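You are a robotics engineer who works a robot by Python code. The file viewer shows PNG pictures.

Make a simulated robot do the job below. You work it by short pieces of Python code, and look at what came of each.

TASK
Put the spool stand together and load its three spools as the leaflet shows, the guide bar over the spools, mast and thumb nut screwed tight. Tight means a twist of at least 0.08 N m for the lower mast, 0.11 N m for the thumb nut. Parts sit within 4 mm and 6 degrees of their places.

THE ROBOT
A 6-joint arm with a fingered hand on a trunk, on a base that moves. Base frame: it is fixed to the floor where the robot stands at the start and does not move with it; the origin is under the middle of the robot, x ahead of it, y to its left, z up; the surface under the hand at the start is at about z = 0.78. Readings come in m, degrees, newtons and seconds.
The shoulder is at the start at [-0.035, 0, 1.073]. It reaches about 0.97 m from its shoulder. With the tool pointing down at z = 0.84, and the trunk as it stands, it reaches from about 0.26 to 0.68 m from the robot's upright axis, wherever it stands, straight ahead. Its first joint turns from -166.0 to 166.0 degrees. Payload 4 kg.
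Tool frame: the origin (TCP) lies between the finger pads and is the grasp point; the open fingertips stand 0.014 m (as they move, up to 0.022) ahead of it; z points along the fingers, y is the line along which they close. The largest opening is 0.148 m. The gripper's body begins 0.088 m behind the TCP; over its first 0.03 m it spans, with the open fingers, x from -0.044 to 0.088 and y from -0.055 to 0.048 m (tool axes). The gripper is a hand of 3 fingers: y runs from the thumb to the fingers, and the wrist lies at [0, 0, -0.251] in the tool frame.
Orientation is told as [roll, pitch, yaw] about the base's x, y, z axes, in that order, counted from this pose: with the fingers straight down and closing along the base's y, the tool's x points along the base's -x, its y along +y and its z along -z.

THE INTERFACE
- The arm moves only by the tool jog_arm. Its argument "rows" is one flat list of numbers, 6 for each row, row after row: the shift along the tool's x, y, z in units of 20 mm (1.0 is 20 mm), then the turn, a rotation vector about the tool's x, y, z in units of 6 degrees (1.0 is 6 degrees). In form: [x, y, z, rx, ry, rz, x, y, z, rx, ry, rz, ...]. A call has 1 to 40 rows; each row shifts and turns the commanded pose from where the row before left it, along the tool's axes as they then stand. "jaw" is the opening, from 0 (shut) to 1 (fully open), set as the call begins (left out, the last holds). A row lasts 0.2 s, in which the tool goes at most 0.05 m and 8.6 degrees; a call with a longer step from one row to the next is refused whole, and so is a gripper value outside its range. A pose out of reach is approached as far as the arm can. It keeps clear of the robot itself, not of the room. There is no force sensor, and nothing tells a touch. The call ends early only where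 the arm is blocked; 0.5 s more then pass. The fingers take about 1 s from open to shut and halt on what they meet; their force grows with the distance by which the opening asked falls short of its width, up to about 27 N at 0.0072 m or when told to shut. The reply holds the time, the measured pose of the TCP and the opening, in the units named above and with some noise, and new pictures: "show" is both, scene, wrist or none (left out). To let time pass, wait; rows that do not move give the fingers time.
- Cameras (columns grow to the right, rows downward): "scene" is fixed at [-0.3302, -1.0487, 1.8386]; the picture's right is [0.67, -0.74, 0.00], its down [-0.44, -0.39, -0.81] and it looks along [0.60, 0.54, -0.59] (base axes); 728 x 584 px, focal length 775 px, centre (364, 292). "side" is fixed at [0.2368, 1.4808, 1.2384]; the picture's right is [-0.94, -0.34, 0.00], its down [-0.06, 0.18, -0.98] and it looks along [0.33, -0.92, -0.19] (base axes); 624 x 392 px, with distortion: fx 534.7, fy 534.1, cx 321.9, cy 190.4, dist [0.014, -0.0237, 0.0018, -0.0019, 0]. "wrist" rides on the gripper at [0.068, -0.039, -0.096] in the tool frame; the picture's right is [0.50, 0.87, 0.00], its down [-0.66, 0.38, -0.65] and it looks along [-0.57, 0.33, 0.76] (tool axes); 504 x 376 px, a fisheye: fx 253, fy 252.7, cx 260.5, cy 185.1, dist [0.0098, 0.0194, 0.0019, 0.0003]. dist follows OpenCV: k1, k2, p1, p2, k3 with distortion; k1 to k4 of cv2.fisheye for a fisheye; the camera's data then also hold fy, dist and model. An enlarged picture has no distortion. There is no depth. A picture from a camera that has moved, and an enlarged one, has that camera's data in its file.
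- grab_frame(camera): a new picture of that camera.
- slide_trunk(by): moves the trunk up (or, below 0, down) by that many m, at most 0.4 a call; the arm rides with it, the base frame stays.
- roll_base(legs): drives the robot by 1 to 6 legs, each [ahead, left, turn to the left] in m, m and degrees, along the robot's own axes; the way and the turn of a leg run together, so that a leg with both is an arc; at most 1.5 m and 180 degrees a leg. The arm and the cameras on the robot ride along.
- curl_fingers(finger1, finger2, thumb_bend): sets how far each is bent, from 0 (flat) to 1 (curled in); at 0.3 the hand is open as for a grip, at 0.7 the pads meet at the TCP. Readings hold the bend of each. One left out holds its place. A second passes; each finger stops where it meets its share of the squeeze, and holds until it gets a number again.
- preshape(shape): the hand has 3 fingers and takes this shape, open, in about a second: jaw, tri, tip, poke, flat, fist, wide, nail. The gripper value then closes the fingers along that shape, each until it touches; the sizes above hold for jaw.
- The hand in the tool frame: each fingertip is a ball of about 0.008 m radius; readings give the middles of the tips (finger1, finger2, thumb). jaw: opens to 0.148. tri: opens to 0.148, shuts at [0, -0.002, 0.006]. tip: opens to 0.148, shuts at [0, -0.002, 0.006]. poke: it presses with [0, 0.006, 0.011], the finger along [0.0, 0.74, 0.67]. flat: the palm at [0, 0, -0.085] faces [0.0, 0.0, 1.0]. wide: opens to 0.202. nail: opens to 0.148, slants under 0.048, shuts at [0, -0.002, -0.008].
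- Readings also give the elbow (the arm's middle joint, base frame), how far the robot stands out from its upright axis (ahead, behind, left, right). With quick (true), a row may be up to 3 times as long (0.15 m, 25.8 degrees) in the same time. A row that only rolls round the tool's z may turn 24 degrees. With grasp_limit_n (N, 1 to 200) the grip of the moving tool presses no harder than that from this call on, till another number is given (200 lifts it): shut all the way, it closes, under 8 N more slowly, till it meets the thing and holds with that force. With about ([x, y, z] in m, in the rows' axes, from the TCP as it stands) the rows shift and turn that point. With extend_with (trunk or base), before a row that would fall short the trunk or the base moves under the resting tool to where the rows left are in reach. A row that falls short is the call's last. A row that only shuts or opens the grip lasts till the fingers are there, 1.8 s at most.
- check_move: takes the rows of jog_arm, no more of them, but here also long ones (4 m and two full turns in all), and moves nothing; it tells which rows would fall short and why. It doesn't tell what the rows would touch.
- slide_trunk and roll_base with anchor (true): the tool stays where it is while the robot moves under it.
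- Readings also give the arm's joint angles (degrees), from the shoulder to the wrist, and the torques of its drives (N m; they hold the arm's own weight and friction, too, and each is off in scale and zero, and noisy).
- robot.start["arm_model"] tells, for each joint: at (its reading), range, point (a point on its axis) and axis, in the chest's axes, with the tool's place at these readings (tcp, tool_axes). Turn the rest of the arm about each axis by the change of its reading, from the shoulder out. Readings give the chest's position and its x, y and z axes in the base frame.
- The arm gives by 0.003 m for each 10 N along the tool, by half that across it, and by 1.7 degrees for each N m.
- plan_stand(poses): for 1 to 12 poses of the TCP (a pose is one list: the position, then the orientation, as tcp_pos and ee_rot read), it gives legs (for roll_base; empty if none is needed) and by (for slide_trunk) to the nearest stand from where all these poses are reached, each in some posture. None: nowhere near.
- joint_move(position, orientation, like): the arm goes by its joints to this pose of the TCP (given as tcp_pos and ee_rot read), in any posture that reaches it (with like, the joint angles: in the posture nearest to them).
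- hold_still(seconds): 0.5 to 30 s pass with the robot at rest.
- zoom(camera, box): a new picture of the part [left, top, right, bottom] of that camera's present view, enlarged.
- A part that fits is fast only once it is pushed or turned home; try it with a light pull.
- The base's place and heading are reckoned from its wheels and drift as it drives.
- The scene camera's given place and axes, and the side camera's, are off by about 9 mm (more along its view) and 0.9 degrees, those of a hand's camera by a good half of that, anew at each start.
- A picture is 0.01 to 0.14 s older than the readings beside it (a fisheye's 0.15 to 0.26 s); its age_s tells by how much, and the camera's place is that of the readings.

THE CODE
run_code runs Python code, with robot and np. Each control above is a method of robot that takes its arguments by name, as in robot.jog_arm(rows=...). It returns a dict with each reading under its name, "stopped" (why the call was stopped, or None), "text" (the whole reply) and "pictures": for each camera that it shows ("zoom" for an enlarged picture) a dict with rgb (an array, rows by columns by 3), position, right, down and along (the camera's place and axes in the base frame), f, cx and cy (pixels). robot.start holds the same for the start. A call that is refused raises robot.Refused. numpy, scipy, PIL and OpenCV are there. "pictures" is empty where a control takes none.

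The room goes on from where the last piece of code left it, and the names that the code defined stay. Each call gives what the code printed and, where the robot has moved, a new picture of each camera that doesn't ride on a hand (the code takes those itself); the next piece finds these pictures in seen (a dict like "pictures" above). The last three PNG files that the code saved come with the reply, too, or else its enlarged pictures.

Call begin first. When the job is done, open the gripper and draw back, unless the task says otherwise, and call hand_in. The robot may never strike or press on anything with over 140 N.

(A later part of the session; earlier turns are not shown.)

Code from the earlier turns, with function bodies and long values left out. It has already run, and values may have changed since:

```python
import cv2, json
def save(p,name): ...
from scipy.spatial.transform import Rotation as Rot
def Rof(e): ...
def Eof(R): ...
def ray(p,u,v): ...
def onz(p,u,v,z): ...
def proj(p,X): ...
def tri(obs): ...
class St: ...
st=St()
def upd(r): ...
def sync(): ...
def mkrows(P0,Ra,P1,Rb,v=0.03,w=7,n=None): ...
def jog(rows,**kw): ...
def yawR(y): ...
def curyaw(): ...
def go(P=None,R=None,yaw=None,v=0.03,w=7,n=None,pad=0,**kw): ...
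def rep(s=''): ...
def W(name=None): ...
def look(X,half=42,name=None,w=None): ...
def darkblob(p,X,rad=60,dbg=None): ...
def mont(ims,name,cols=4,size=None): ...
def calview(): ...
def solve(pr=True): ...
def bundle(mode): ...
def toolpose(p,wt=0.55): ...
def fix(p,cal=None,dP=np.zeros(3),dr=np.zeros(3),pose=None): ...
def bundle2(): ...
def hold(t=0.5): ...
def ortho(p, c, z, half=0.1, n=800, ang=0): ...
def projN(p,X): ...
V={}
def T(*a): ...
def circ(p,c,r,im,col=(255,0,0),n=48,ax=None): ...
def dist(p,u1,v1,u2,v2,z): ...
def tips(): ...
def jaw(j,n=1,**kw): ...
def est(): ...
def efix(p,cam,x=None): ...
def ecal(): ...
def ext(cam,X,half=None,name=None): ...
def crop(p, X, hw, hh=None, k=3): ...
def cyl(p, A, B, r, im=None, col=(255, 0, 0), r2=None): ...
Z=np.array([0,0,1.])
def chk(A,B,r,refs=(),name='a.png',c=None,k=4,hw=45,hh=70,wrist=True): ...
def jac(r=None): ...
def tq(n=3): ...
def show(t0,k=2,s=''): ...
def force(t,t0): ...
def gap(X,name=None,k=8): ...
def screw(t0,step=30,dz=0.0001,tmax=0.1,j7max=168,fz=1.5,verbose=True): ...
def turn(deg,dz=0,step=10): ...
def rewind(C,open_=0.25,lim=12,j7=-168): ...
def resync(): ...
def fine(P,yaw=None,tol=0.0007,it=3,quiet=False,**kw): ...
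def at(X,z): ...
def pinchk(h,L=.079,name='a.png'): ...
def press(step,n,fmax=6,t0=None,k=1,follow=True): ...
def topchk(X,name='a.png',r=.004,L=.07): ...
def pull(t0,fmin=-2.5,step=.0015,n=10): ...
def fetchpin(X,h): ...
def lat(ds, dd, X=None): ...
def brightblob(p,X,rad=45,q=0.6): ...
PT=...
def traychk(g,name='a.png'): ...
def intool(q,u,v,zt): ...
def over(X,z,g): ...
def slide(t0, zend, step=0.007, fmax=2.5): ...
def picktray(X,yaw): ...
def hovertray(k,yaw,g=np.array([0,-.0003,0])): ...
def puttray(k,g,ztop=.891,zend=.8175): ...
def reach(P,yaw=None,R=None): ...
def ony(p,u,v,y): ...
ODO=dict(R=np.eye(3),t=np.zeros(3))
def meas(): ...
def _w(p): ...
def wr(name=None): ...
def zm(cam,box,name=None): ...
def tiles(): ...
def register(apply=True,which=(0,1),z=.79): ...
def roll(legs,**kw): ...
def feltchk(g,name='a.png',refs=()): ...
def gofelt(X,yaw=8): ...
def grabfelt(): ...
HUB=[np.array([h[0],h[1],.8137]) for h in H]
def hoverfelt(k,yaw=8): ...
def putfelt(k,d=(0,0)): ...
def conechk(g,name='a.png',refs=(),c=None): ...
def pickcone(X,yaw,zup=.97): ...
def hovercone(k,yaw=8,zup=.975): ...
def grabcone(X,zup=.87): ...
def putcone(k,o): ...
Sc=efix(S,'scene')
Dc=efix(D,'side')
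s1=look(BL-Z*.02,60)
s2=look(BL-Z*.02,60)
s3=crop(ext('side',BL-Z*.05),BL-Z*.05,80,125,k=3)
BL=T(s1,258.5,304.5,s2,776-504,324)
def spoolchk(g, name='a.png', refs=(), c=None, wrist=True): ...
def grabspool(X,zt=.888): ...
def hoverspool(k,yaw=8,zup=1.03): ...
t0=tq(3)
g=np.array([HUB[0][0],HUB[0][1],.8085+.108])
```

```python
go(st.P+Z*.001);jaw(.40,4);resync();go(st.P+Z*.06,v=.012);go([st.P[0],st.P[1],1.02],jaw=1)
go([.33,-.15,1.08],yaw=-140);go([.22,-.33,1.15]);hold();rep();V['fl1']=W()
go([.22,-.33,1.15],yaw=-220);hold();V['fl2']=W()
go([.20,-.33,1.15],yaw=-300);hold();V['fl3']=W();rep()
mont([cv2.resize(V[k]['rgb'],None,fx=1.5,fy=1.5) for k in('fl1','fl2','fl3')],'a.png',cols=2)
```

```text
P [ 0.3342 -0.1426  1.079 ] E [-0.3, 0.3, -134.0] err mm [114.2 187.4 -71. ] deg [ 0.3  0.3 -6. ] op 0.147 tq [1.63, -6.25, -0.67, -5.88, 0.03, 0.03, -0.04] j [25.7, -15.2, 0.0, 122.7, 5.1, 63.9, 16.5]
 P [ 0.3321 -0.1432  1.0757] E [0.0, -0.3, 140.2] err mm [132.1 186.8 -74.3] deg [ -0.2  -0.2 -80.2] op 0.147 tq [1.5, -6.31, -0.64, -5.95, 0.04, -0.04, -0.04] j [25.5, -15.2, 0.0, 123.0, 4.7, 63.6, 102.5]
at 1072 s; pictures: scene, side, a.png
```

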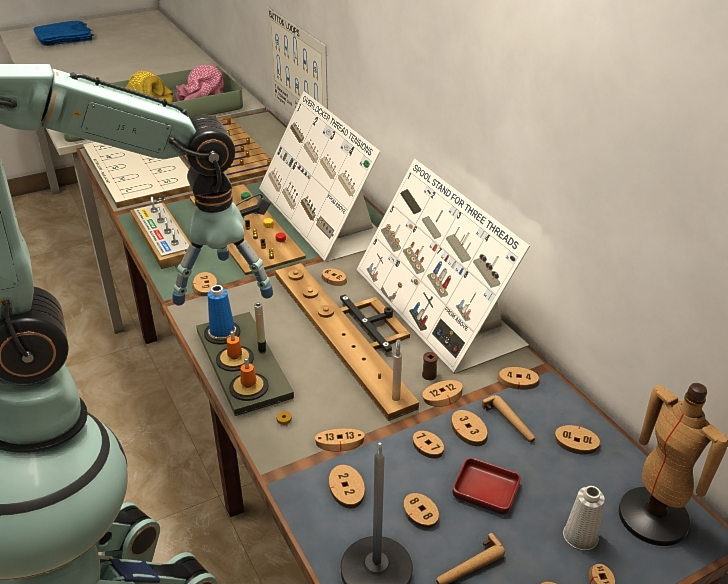

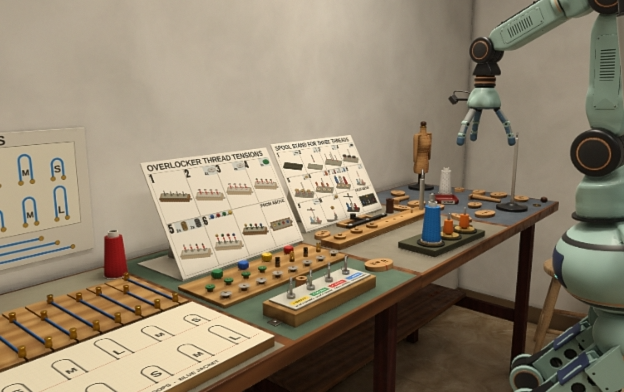

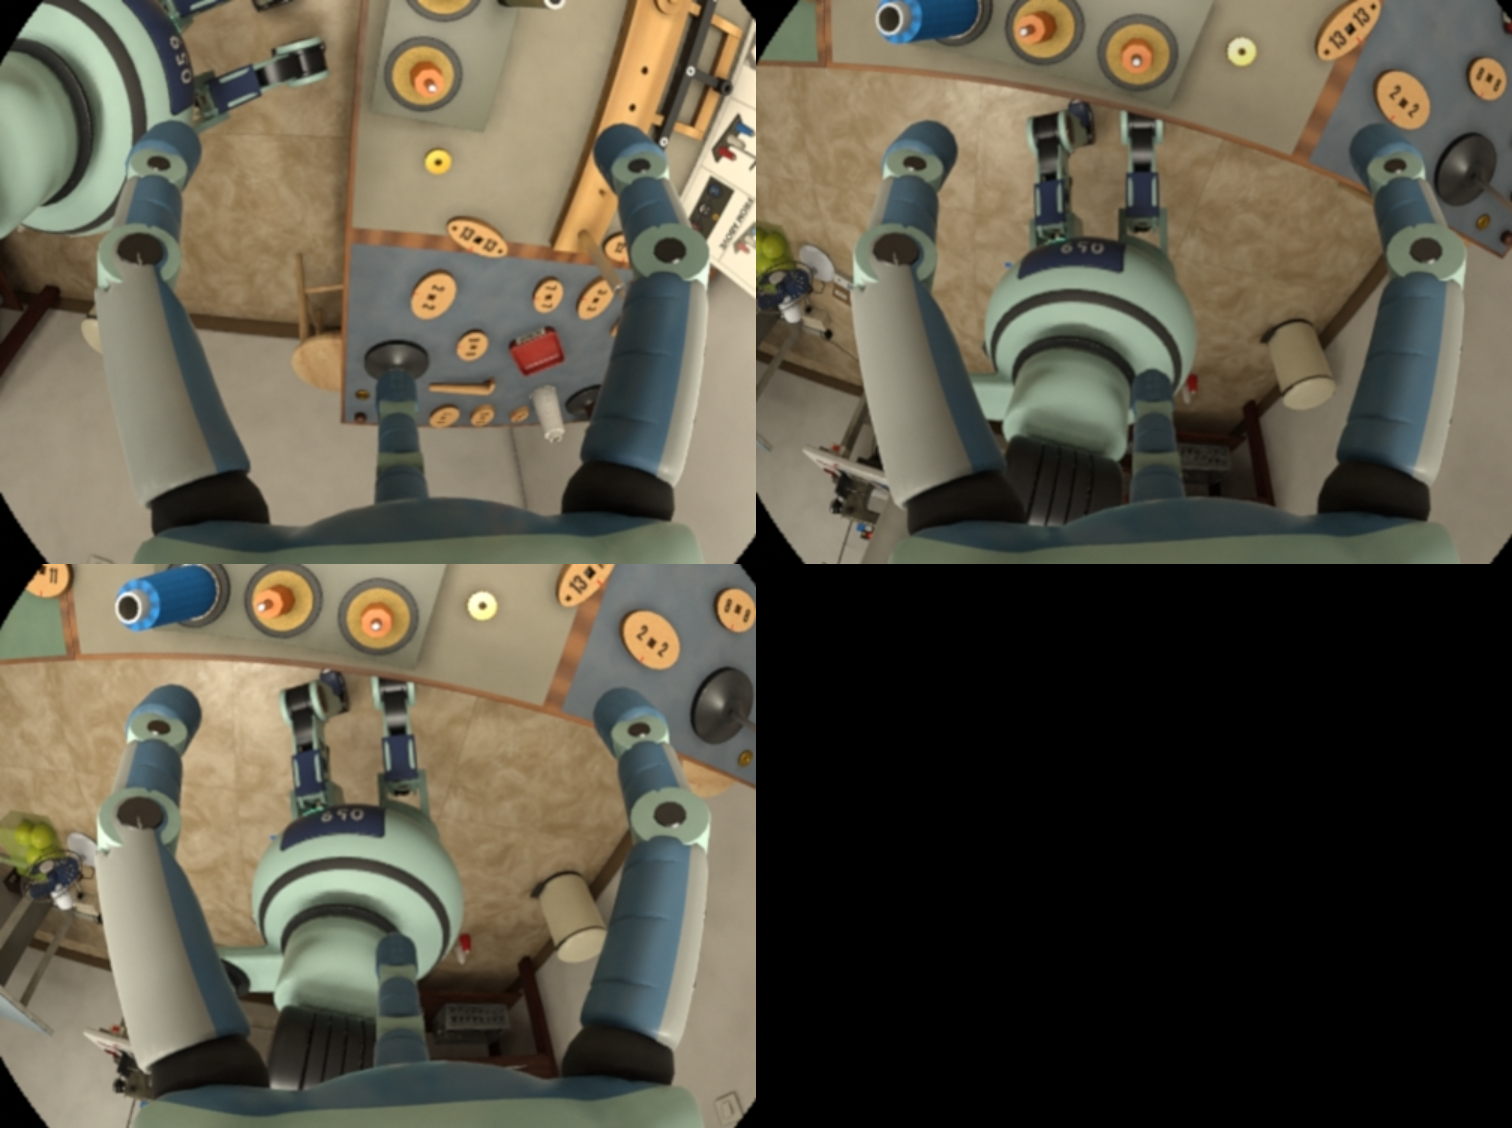

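```python
st.P,st.R=est()
print(reach([.22,-.33,1.15]));print(reach([.30,-.2,1.05]));print(reach([.40,-.15,1.08]))
def jog(rows,**kw):
    r=None
    for i in range(0,len(rows),40):
        ch=rows[i:i+40]
        r=upd(robot.jog_arm(rows=[float(x) for row in ch for x in row],**kw));st.txt=r['text']
        for row in ch:
            st.P=st.P+st.R@np.array(row[:3])*0.02; st.R=st.R@Rot.from_rotvec(np.radians(np.array(row[3:])*6)).as_matrix()
        P,R=meas();e=np.linalg.norm(P-st.P);a=np.degrees(np.linalg.norm(Rot.from_matrix(st.R.T@R).as_rotvec()))
        if r.get('stopped') or e>.014 or a>2.5 or 'short' in r['text']:
            print(r['text'],e,a); sync(); raise RuntimeError('stopped or short')
    return r
q=V['fl1']
print('stool leg foot',onz(q,301/1.5,255/1.5,0),'seat left',[onz(q,292/1.5,357/1.5,z) for z in(.45,.55,.65)],'knee tip',[onz(q,326/1.5,58/1.5,z) for z in(.4,.5)])
q=V['fl2'];print('knees',onz(q,(1142-756)/1.5,113/1.5,.45),onz(q,(1050-756)/1.5,113/1.5,.45),'foot',onz(q,(1082-756)/1.5,101/1.5,.03),'bin',onz(q,(1290-756)/1.5,325/1.5,0))
print('table leg right',onz(Dc,520,377,0),'stool foot',onz(Dc,470+405/624*154,190+348/388*202*0.476,0))
print('belly',onz(q,(1070-756)/1.5,236/1.5,.8), ony(Dc,552,262,0.0))
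zm('side',[480,200,624,392],'a.png');print(st.r['stands out'])
```

```text
would fall short: row 1, 2, 3, 4 (row 1: the arm would meet the robot's body; short by 0.058 m and 0.0 degrees; another posture of the arm reaches the last pose; with extend_with the robot looks for a place from which the rows are in reach)
fingertips at the last pose, as now bent (base frame): [[0.248, -0.407, 1.144], [0.14, -0.317, 1.144], [0.273, -0.268, 1.144]]
would fall short: row 1, 2, 3, 4 (row 1: the arm would meet the robot's body; short by 0.018 m and 0.0 degrees; another posture of the arm reaches the last pose; with extend_with the robot looks for a place from which the rows are in reach)
fingertips at the last pose, as now bent (base frame): [[0.328, -0.278, 1.044], [0.22, -0.188, 1.044], [0.353, -0.138, 1.044]]
every row is in reach
fingertips at the last pose, as now bent (base frame): [[0.428, -0.227, 1.074], [0.32, -0.137, 1.075], [0.453, -0.088, 1.075]]
stool leg foot [-0.1956 -0.8366  0.    ] seat left [array([-0.1793, -0.9113,  0.45  ]), array([-0.107 , -0.7955,  0.55  ]), array([-0.0347, -0.6796,  0.65  ])] knee tip [array([ 0.2102, -0.1291,  0.4   ]), array([ 0.2279, -0.121 ,  0.5   ])]
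knees [ 0.2049 -0.1268  0.45  ] [0.2254 0.052  0.45  ] foot [0.1418 0.0603 0.03  ] bin [-0.9678 -0.7584  0.    ]
table leg right [ 0.1473 -0.7764  0.    ] stool foot [-0.1579 -2.1707  0.    ]
belly [ 0.1621 -0.0358  0.8   ] [ 0.1256 -0.      0.7763]
[0.372, 0.302, 0.357, 0.26]
at 1072 s; pictures: scene, side, a.png
```

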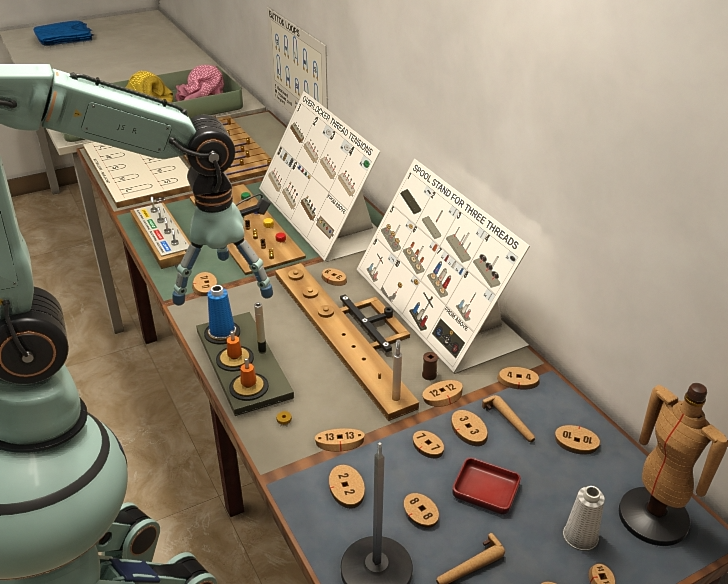

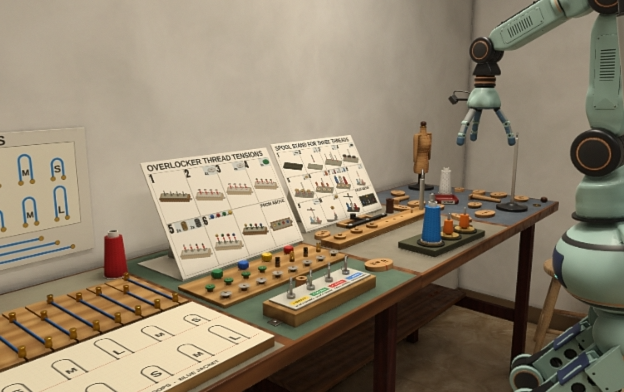

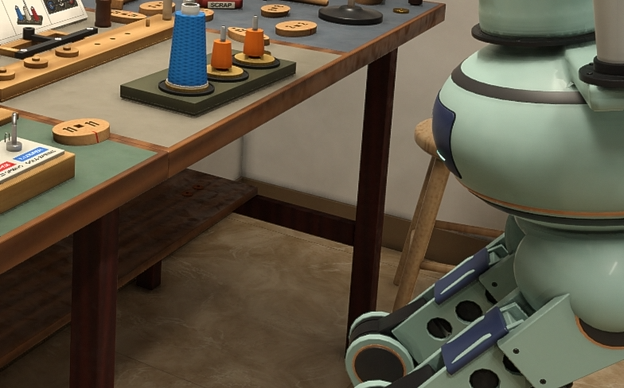

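```python
go([.47,-.08,1.10],yaw=-60);go([.49,-.03,1.13])
def roll(legs,**kw):
    r=upd(robot.roll_base(legs=legs,**kw));hold();P,R=est();st.P=P;st.R=R
    print(r['robot x, y, heading'],r['stands out'],r['stopped']);rep()
roll([[0,0,-21.3],[0.0,-.32,0]])
W('a.png')
```

```text
[-0.0488, -0.3279, -20.5] [0.504, 0.302, 0.358, 0.26] None
 P [ 0.3425 -0.4799  1.1313] E [0.1, -0.1, -80.3] err mm [-0.3  0.1 -0.6] deg [-0.   0.   0.1] op 0.147 tq [1.42, -12.47, -0.65, -6.14, 0.0, 0.02, -0.03] j [1.0, 1.7, 0.0, 93.1, 0.1, 75.4, -31.2]
at 1084 s; pictures: scene, side, a.png
```

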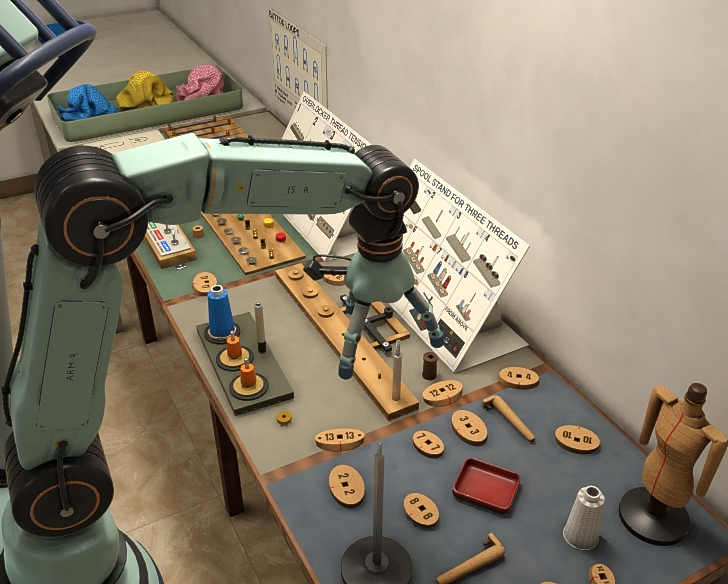

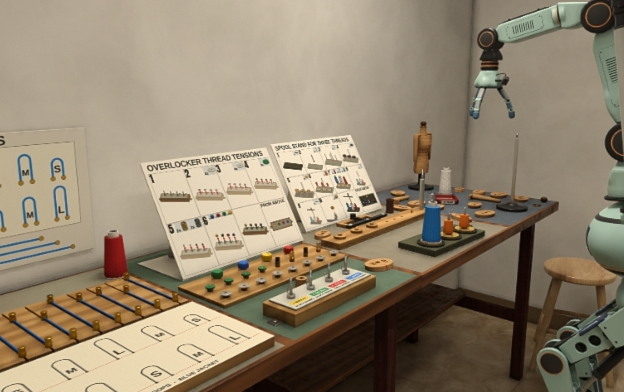

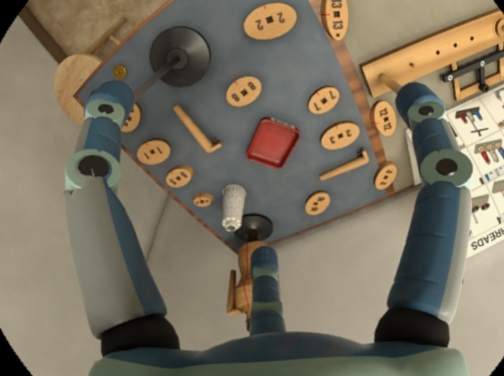

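```python
roll([[.09,0,0]])
go([.44,-.66,1.10],yaw=-75);go([.46,-.71,1.03]);hold();rep()
WH=np.array([.51,-.783,.885]);w1=look(WH,50);ww=W()
mont([w1,ww],'a.png');zm('scene',[540,360,728,570],'b.png')
```

```text
[0.0352, -0.3603, -20.2] [0.505, 0.302, 0.357, 0.26] None
 P [ 0.4278 -0.5108  1.1324] E [0.1, -0.1, -80.3] err mm [0.9 0.3 0.6] deg [-0.1 -0.   0.1] op 0.147 tq [1.41, -12.39, -0.66, -6.28, -0.01, 0.06, -0.03] j [1.0, 1.7, 0.0, 93.1, 0.1, 75.4, -31.2]
 P [ 0.46   -0.709   1.0301] E [0.2, -0.1, -75.0] err mm [-0.   1.   0.1] deg [-0.2 -0.1  0. ] op 0.147 tq [2.25, -19.52, -0.74, -5.84, -0.02, -0.02, -0.03] j [19.6, 25.7, 0.0, 74.2, 3.6, 70.9, -55.9]
at 1089 s; pictures: scene, side, a.png, b.png
```

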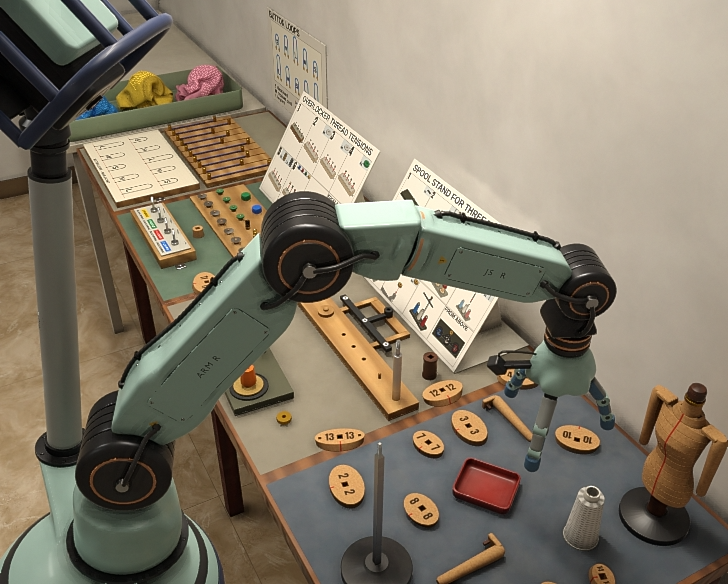

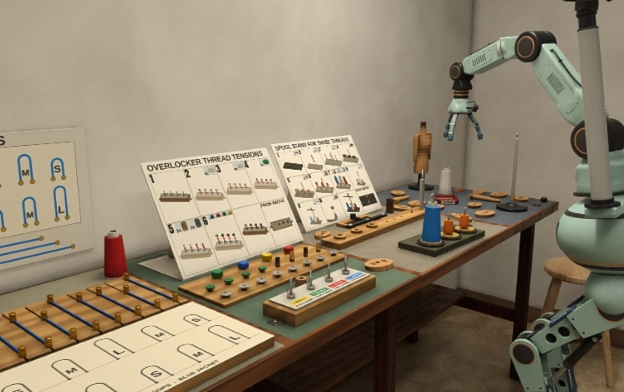

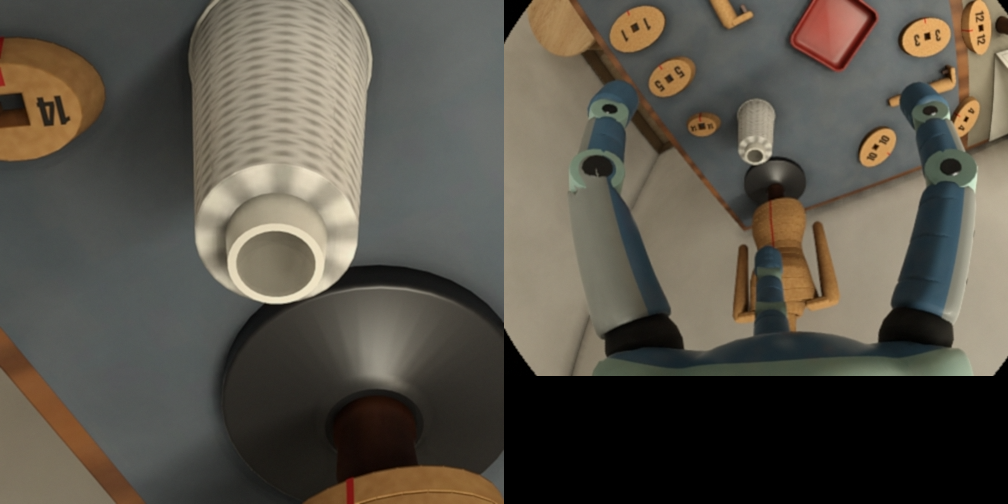

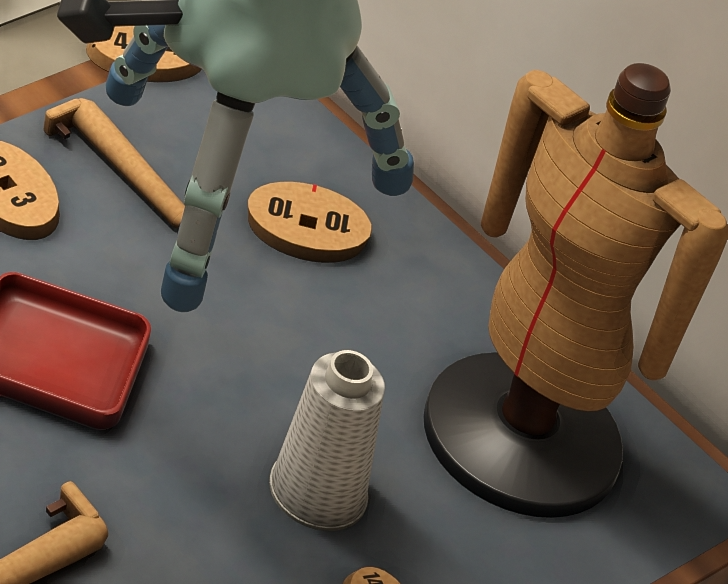

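```python
WH=onz(w1,275,264,.889);print(WH)
go([.46,-.71,1.0],yaw=-7,jaw=.42);print(reach([WH[0],WH[1],.93]),reach([WH[0],WH[1],.864]))
go([WH[0]-.02,WH[1]+.015,.95],v=.015);hold();w2=look(WH,50);im=w2['rgb'].copy();circ(w2,WH,.012,im);mont([im,W()],'a.png');rep()
```

```text
[ 0.512  -0.7785  0.889 ]
every row is in reach
fingertips at the last pose, as now bent (base frame): [[0.481, -0.756, 0.924], [0.549, -0.764, 0.925], [0.508, -0.818, 0.925]] every row is in reach
fingertips at the last pose, as now bent (base frame): [[0.481, -0.756, 0.858], [0.549, -0.764, 0.859], [0.508, -0.818, 0.859]]
 P [ 0.4935 -0.7632  0.9506] E [0.0, -0.2, -7.2] err mm [1.6 0.3 0.6] deg [ 0.  -0.2  0.2] op 0.0624 tq [2.56, -22.77, -0.62, -5.75, -0.03, -0.06, -0.03] j [21.1, 40.0, 0.0, 61.8, 4.0, 68.9, -125.5]
at 1093 s; pictures: scene, side, a.png
```

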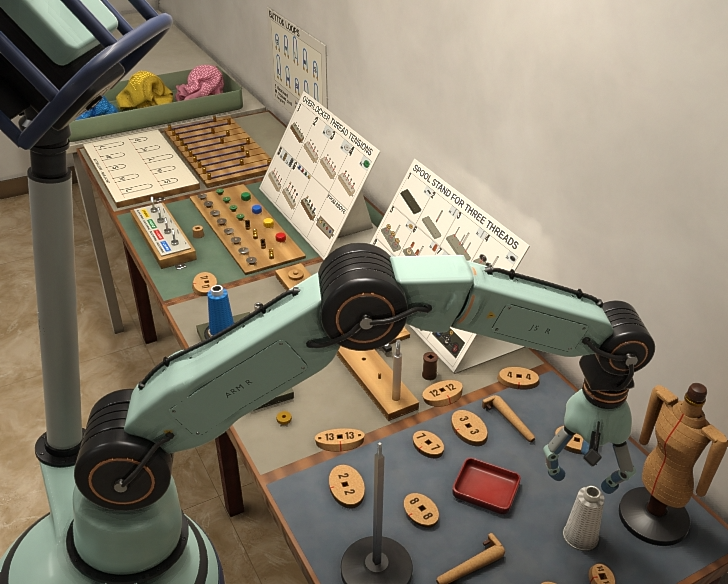

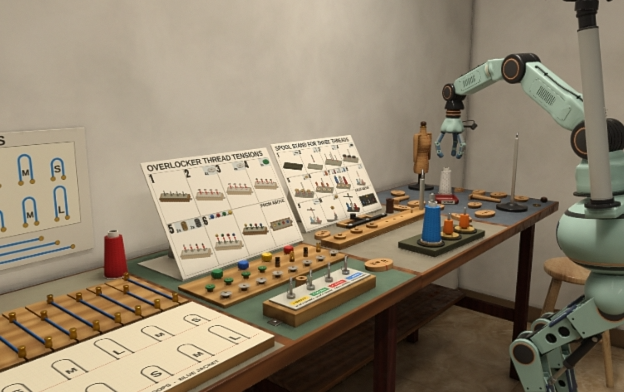

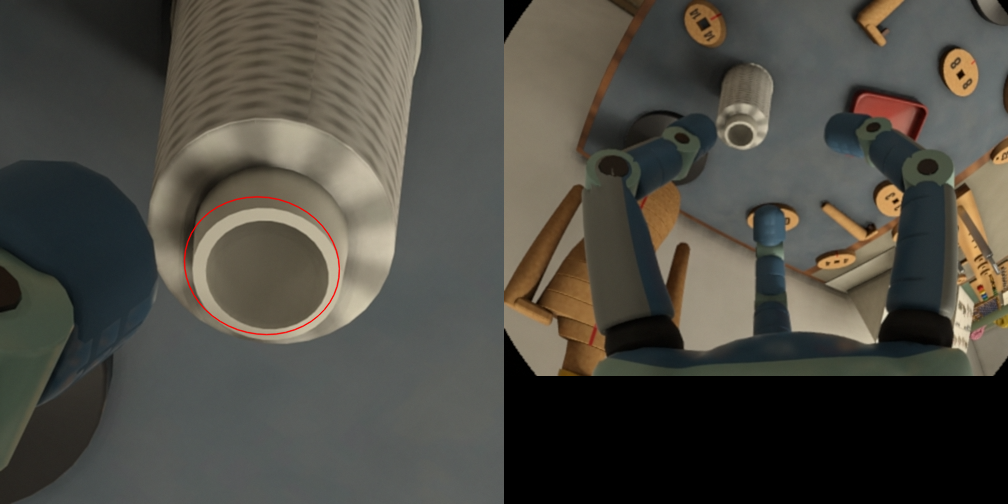

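```python
X=T(w1,275,264,w2,267,274.5);WH=onz(w2,267,274.5,.889);print(WH)
go([WH[0],WH[1],.93],v=.01);grabspool(WH);assert .035<st.r['opening']<.045
go([WH[0],WH[1],.92],v=.012);go([.47,-.72,1.0],v=.02);go([.43,-.51,1.12],yaw=-20,v=.025)
def rollto(nrm,latl,hd=-20.7):
    x,y,h=st.r['robot x, y, heading'];p=ODO['R']@np.array([x,y,0])+ODO['t'];h=h+np.degrees(np.arctan2(ODO['R'][1,0],ODO['R'][0,0]))
    tg=nrm*np.array([.935,-.353])+latl*np.array([.353,.935]);d=tg-p[:2];c,s_=np.cos(np.radians(h)),np.sin(np.radians(h))
    return float(c*d[0]+s_*d[1]),float(-s_*d[0]+c*d[1]),float(hd-h)
a_,l_,t_=rollto(.05,.05);print(a_,l_,t_)
roll([[a_,0,0],[0,l_,0]]);print(st.r['opening'])
```

```text
[ 0.5114 -0.7776  0.8909] [[0.5, 0.9], [0.7, -1.4]]
[ 0.5127 -0.7773  0.889 ]
fine [ 0.5127 -0.7773  0.864 ] err [ 0.3 -0.3  0.1] it 0 E [0.2, -0.4, -7.2]
0.0395 [[0.0242, 0.0139, 0.0051], [-0.0228, 0.0135, 0.0049], [0.0003, -0.0272, 0.005]]
-0.10714828992659214 0.3745984017605309 -0.4594508672843105
[0.0632, 0.0378, -19.3] [0.486, 0.302, 0.359, 0.26] None
 P [ 0.4615 -0.1094  1.1206] E [0.1, 0.0, -19.0] err mm [ 0.6 -0.1  0.6] deg [-0.  0.  0.] op 0.0395 tq [1.38, -12.95, -0.73, -6.49, -0.05, 0.03, -0.02] j [0.8, 2.4, 0.0, 94.2, 0.2, 73.7, -91.2]
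0.0395
at 1112 s; pictures: scene, side
```

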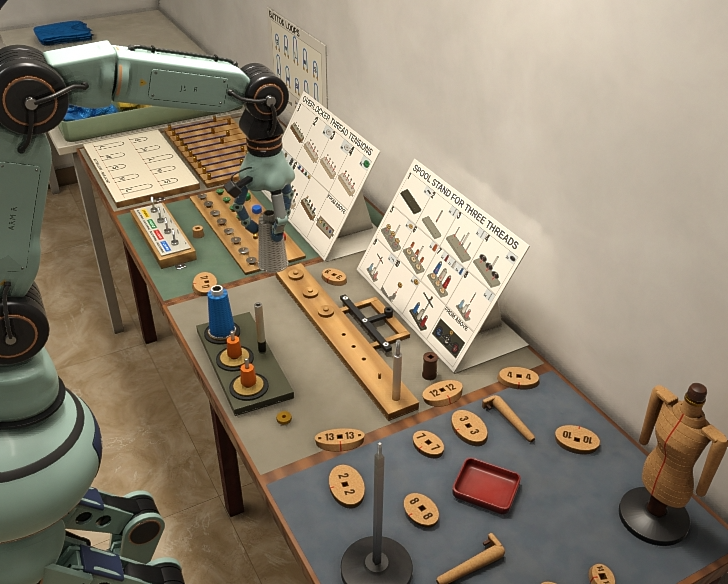

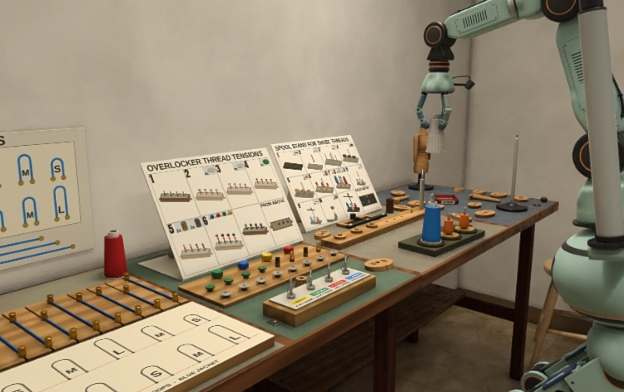

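```python
go([HUB[1][0],HUB[1][1],1.04],yaw=6,v=.02);fine([HUB[1][0],HUB[1][1],1.02],v=.015)
P,R=est();g=P+Z*.026;spoolchk(g,c=g-Z*.06)
```

```text
fine [ 0.4037 -0.0524  1.02  ] err [ 0.4 -0.4  0.2] it 1 E [-0.1, -0.1, 5.8]
at 1116 s; pictures: scene, side, a.png
```

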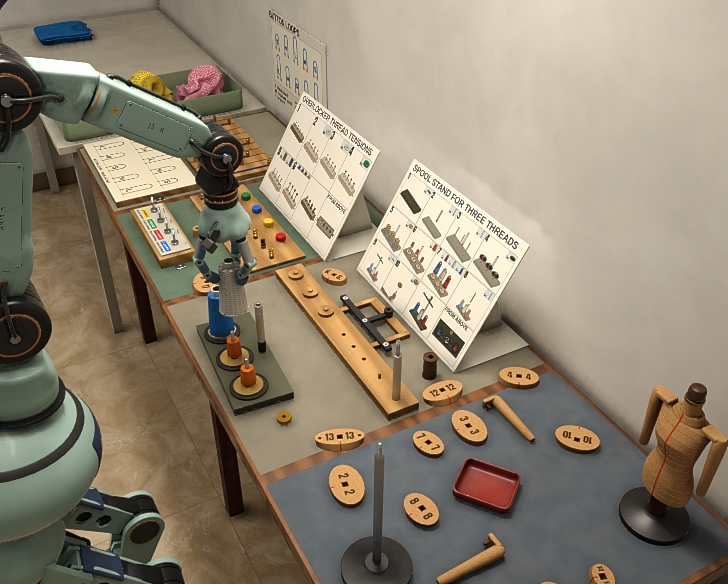

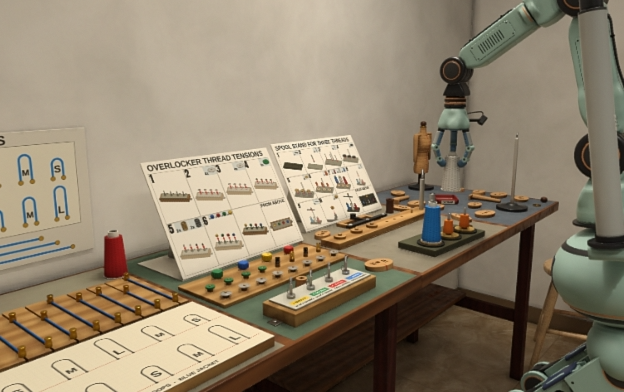

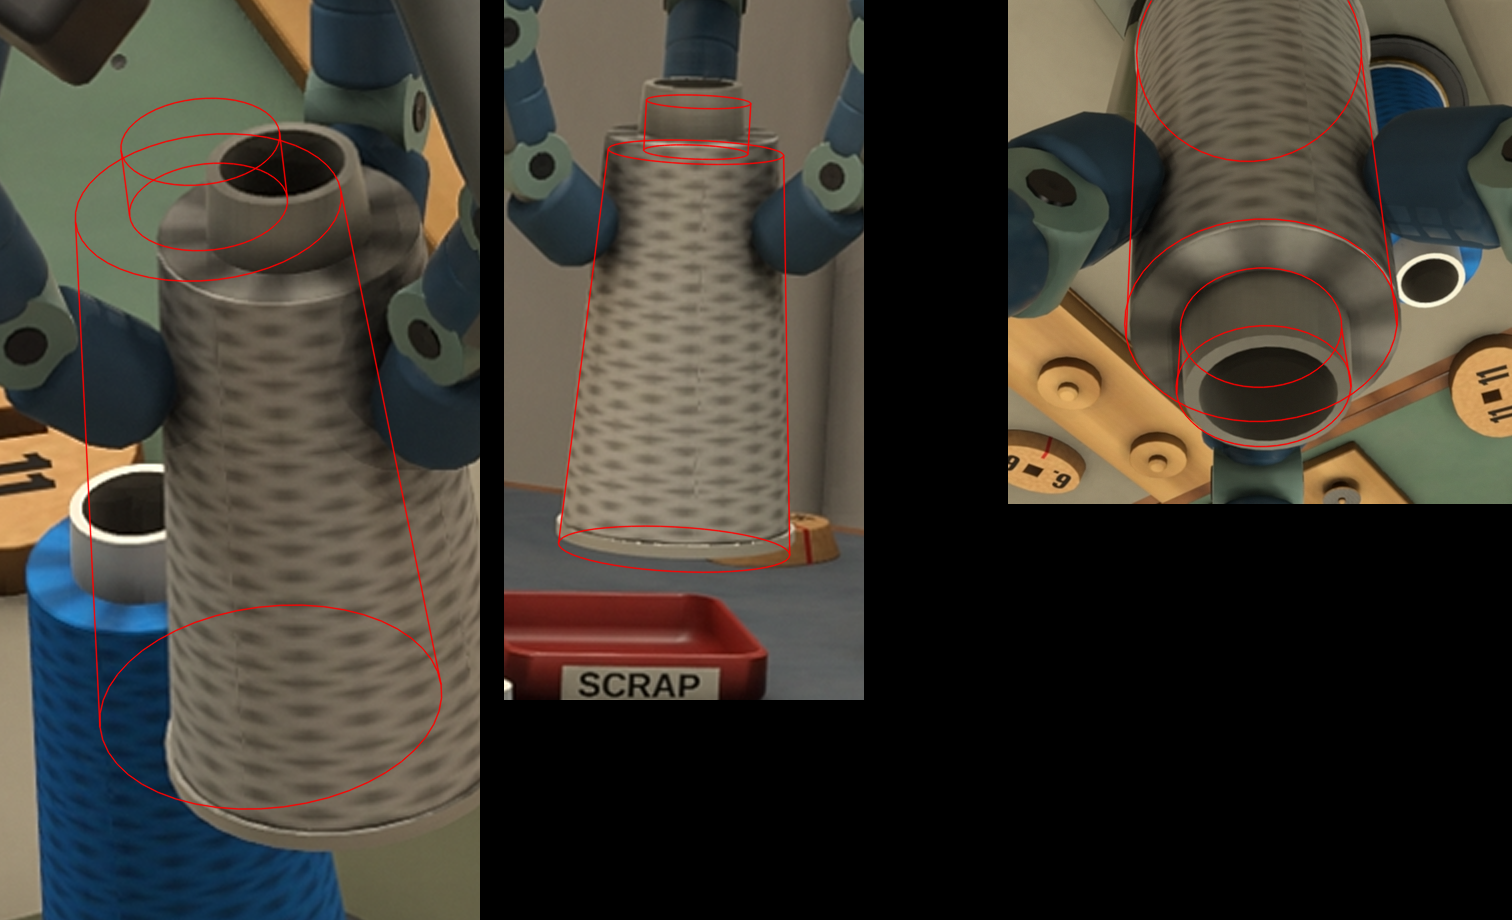

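```python
def shiftodo(o):
    ODO['t']=ODO['t']+o;st.P=st.P+o
shiftodo(lat(76,-3,g-Z*.05))
fine([HUB[1][0],HUB[1][1],1.015],v=.008);go([HUB[1][0],HUB[1][1],.975],v=.01);fine([HUB[1][0],HUB[1][1],.965])
P,R=est();g=np.array([HUB[1][0],HUB[1][1],P[2]+.026]);spoolchk(g,refs=[(HUB[1]+Z*.036,HUB[1],.0125,.0155)],c=g-Z*.09)
```

```text
offset mm [  2.4309 -16.2411]
fine [ 0.4037 -0.0524  1.015 ] err [-0.1 -0.4 -0.3] it 1 E [-0.1, -0.1, 5.8]
fine [ 0.4037 -0.0524  0.965 ] err [ 0.4  0.2 -0.1] it 2 E [-0.1, -0.1, 5.8]
at 1122 s; pictures: scene, side, a.png
```

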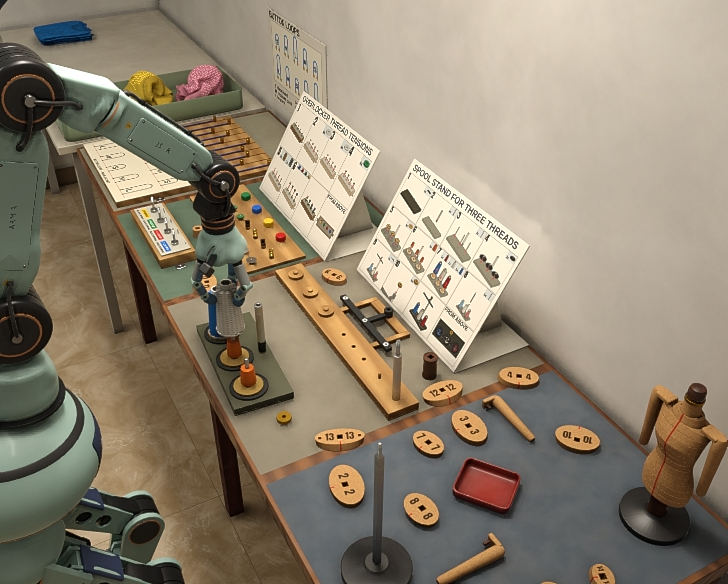

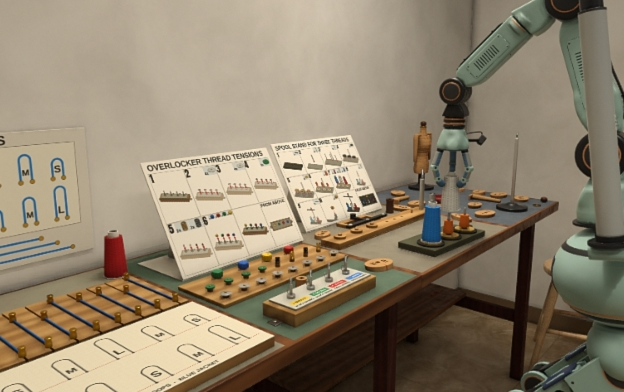

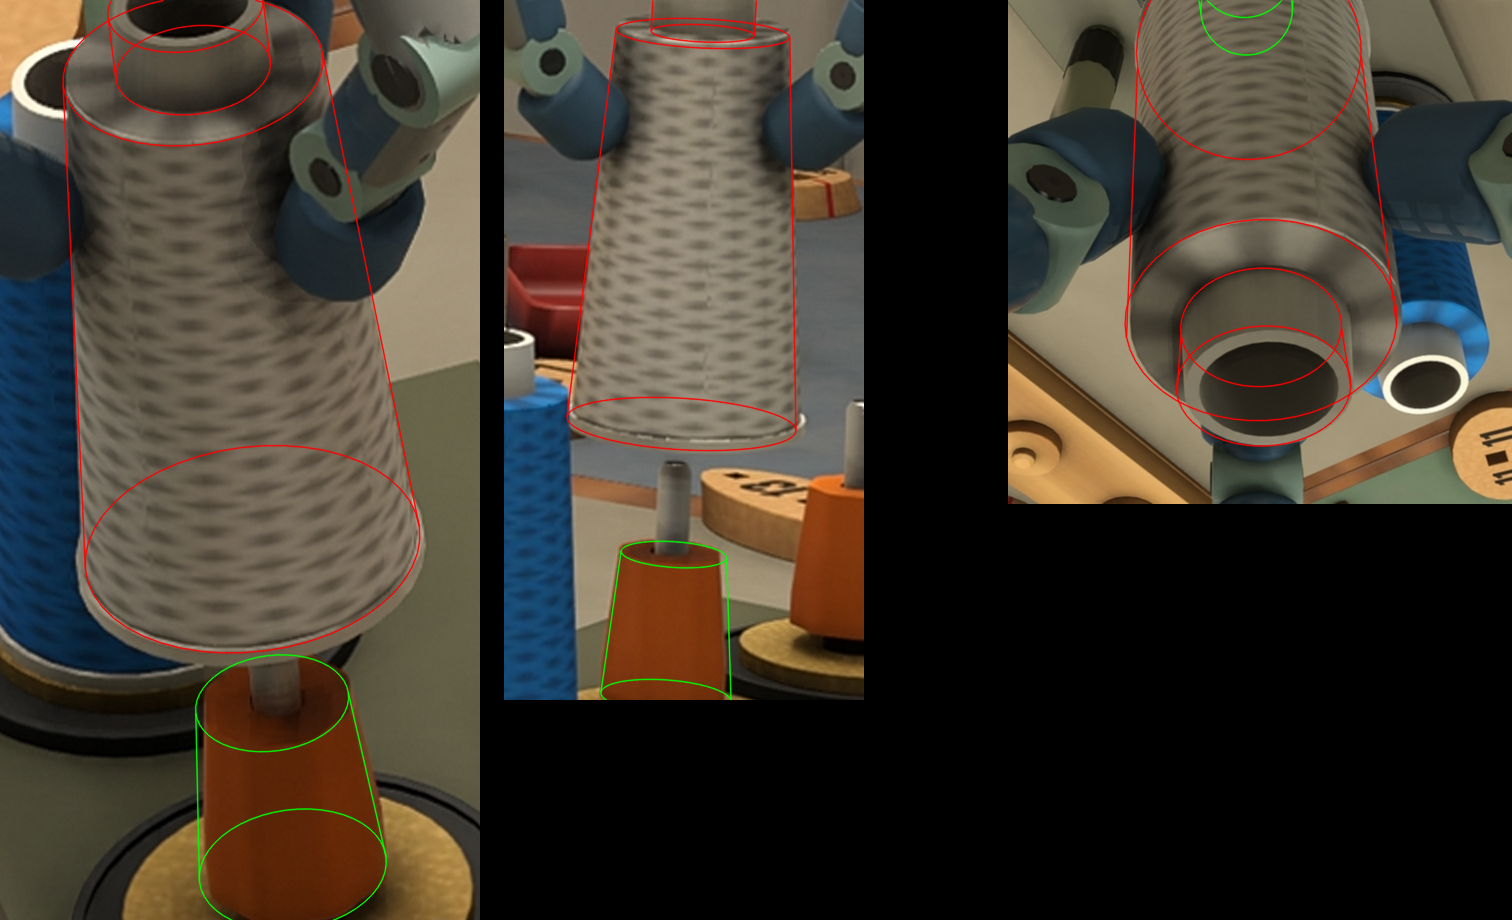

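```python
def putspool(k,d=(0,0)):
    go(st.P+[d[0],d[1],-.015],v=.008);t0=tq(3)
    slide(t0,.891)
    assert est()[0][2]<.897
    go(st.P+Z*.001);jaw(.40,4);resync();go(st.P+Z*.06,v=.012);hold()
    spoolchk(np.array([HUB[k][0],HUB[k][1],.8085+.110]))
putspool(1,(.001,0))
go([st.P[0],st.P[1],1.02],jaw=1)
```

```text
z 0.9428 F [ 0.1 -0.1 -0.5] dF [ 0.1  0.  -0.9] 0.039
z 0.9374 F [-0.2  0.1  1.6] dF [-0.3  0.2  2.1] 0.039
Traceback (most recent call last):
  File "code81", line 7, in <module>
    putspool(1,(.001,0))
    ~~~~~~~~^^^^^^^^^^^^
  File "code81", line 4, in putspool
    assert est()[0][2]<.897
           ^^^^^^^^^^^^^^^^
AssertionError
at 1128 s; pictures: scene, side
```

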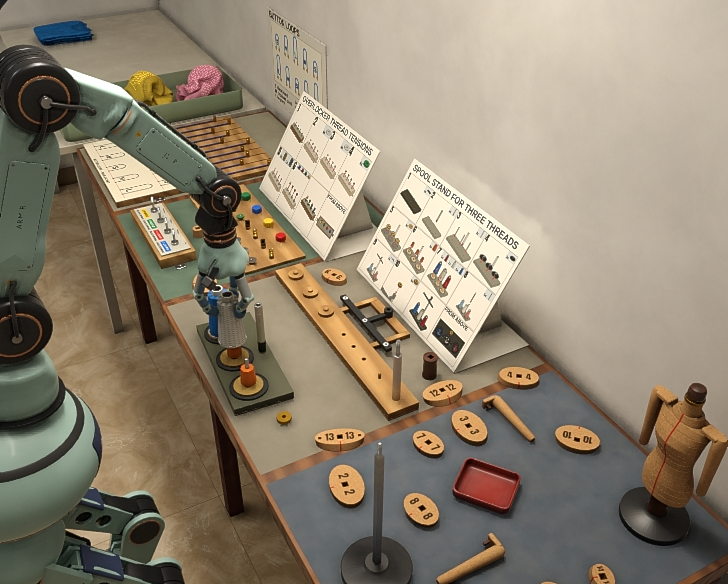

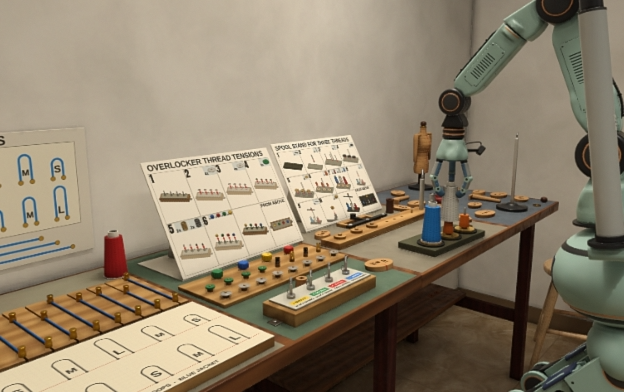

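```python
print([e['joint torques'] for e in st.log[-8:]]);print(tq(3))
P,R=est();g=np.array([HUB[1][0],HUB[1][1],P[2]+.026]);spoolchk(g,refs=[(HUB[1]+Z*.036,HUB[1],.0125,.0155)],c=g-Z*.07)
```

```text
[[1.16, -11.83, -0.69, -4.96, -0.06, 0.01, -0.03], [1.15, -11.64, -0.73, -4.86, -0.02, 0.01, -0.04], [1.19, -11.61, -0.69, -4.83, -0.01, 0.01, -0.03], [1.08, -11.53, -0.78, -4.76, -0.02, 0.02, -0.02], [1.03, -11.23, -0.77, -4.49, -0.04, -0.06, 0.03], [1.1, -11.99, -0.68, -4.89, -0.03, 0.03, -0.03], [1.38, -11.42, -0.77, -4.56, 0.07, -0.07, -0.06], [1.19, -11.28, -0.64, -4.51, -0.03, -0.07, -0.03]]
[  1.1333 -11.8567  -0.7267  -4.6133  -0.04     0.02    -0.04  ]
at 1129 s; pictures: scene, side, a.png
```

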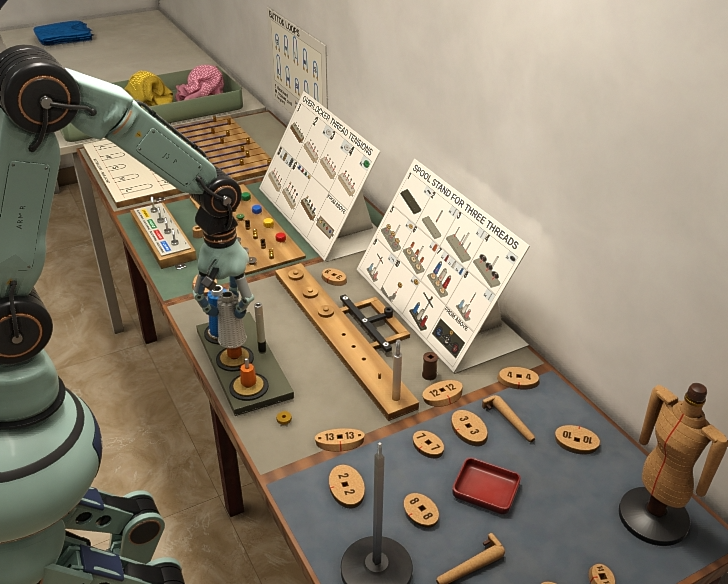

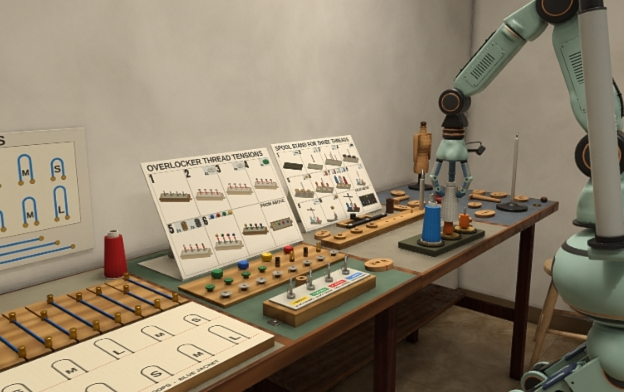

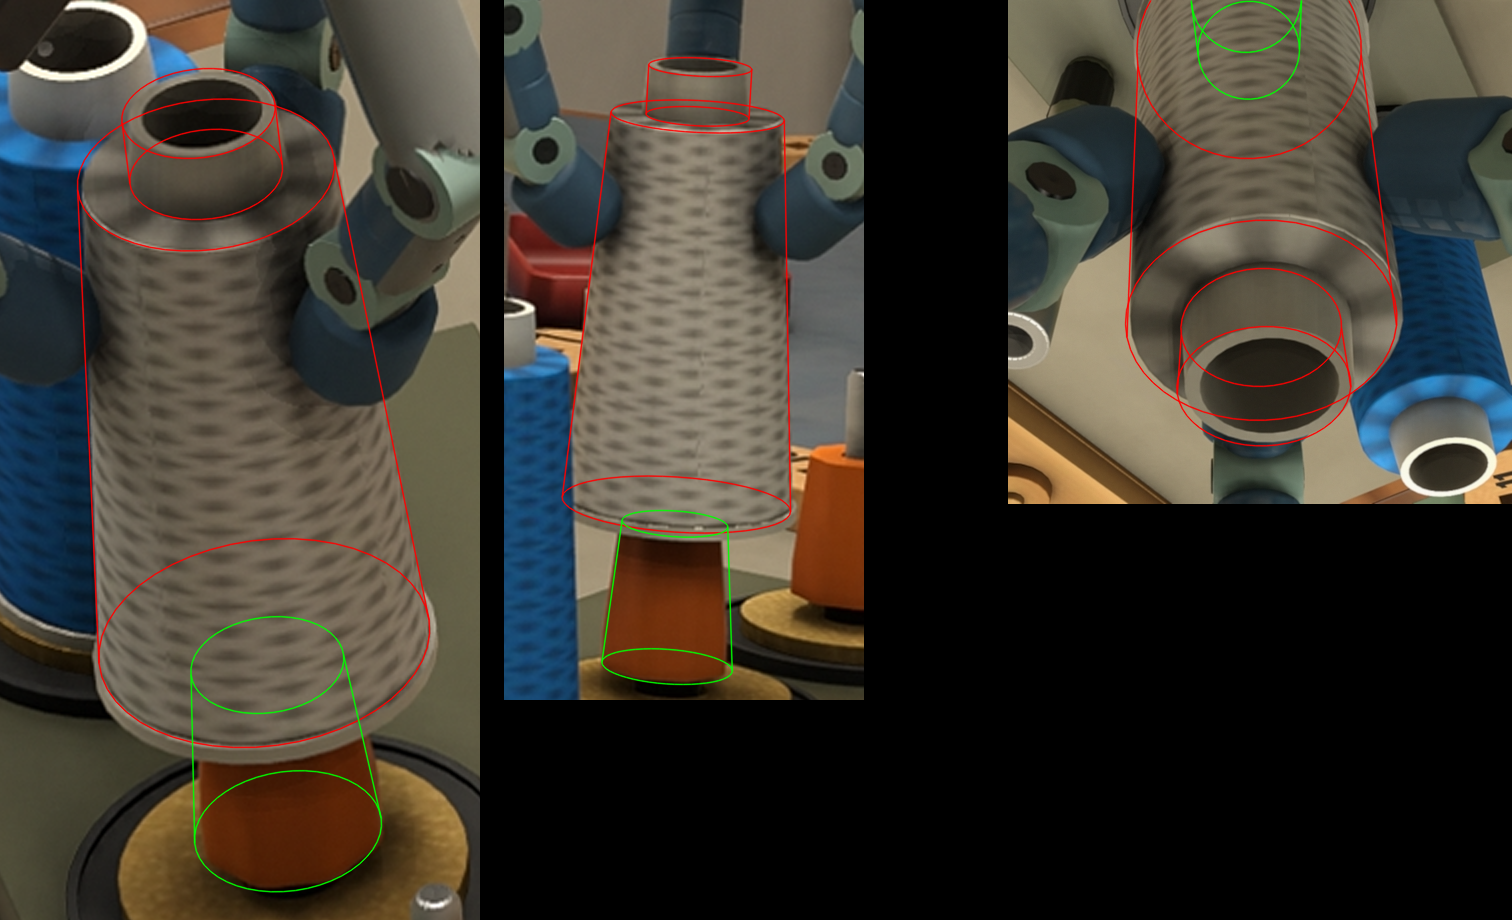

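```python
def slide(t0,zend,step=.007,fmax=2.5):
    tp=tq(2)
    while st.P[2]>zend-.004:
        s_=step if st.P[2]-step>zend+.003 else .0015
        go(st.P-Z*s_);t=tq(1)
        if force(t,tp)[2]>1.2: t=tq(2)
        F=force(t,t0);dF=force(t,tp);P=est()[0]
        print('z %.4f'%P[2],'F',np.round(F,1),'dF',np.round(dF,1),st.r['opening'])
        if dF[2]>1.6 or F[2]>fmax+1: break
        tp=t
        if np.hypot(F[0],F[1])>1.5: go(st.P+np.clip(np.r_[F[:2]/5,0],-.6,.6)*1e-3)
def putspool(k,d=(0,0,-.015)):
    go(st.P+d,v=.008);t0=tq(3)
    slide(t0,.891)
    assert est()[0][2]<.897
    go(st.P+Z*.001);jaw(.40,4);resync();go(st.P+Z*.06,v=.012);hold()
    spoolchk(np.array([HUB[k][0],HUB[k][1],.8085+.110]))
putspool(1,(.0007,0,-.001))
go([st.P[0],st.P[1],1.02],jaw=1)
```

```text
z 0.9271 F [ 0.2 -0.1 -0.1] dF [ 0.2 -0.1 -0.5] 0.0389
z 0.9198 F [ 0.1 -0.2 -0.2] dF [-0.1 -0.1 -0.1] 0.0389
z 0.9122 F [ 0.4 -0.  -0.4] dF [ 0.3  0.2 -0.2] 0.0389
z 0.9070 F [ 0.3 -0.2  0.3] dF [-0.2 -0.1  0.7] 0.0389
z 0.8992 F [ 0.7  0.  -1.1] dF [ 0.5  0.2 -1.3] 0.0389
z 0.8979 F [ 0.5 -0.2 -0.4] dF [-0.3 -0.2  0.7] 0.0389
z 0.8967 F [ 0.6 -0.4 -0.3] dF [ 0.1 -0.2  0.2] 0.0389
z 0.8948 F [ 0.6 -0.2 -0.3] dF [-0.   0.2  0. ] 0.0389
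z 0.8932 F [ 0.7 -0.2 -0.5] dF [ 0.1 -0.  -0.3] 0.0389
z 0.8918 F [ 0.7 -0.2 -0.6] dF [-0. -0. -0.] 0.0388
z 0.8920 F [ 1.1 -0.6  1.4] dF [ 0.4 -0.4  2. ] 0.0388
at 1150 s; pictures: scene, side, a.png
```

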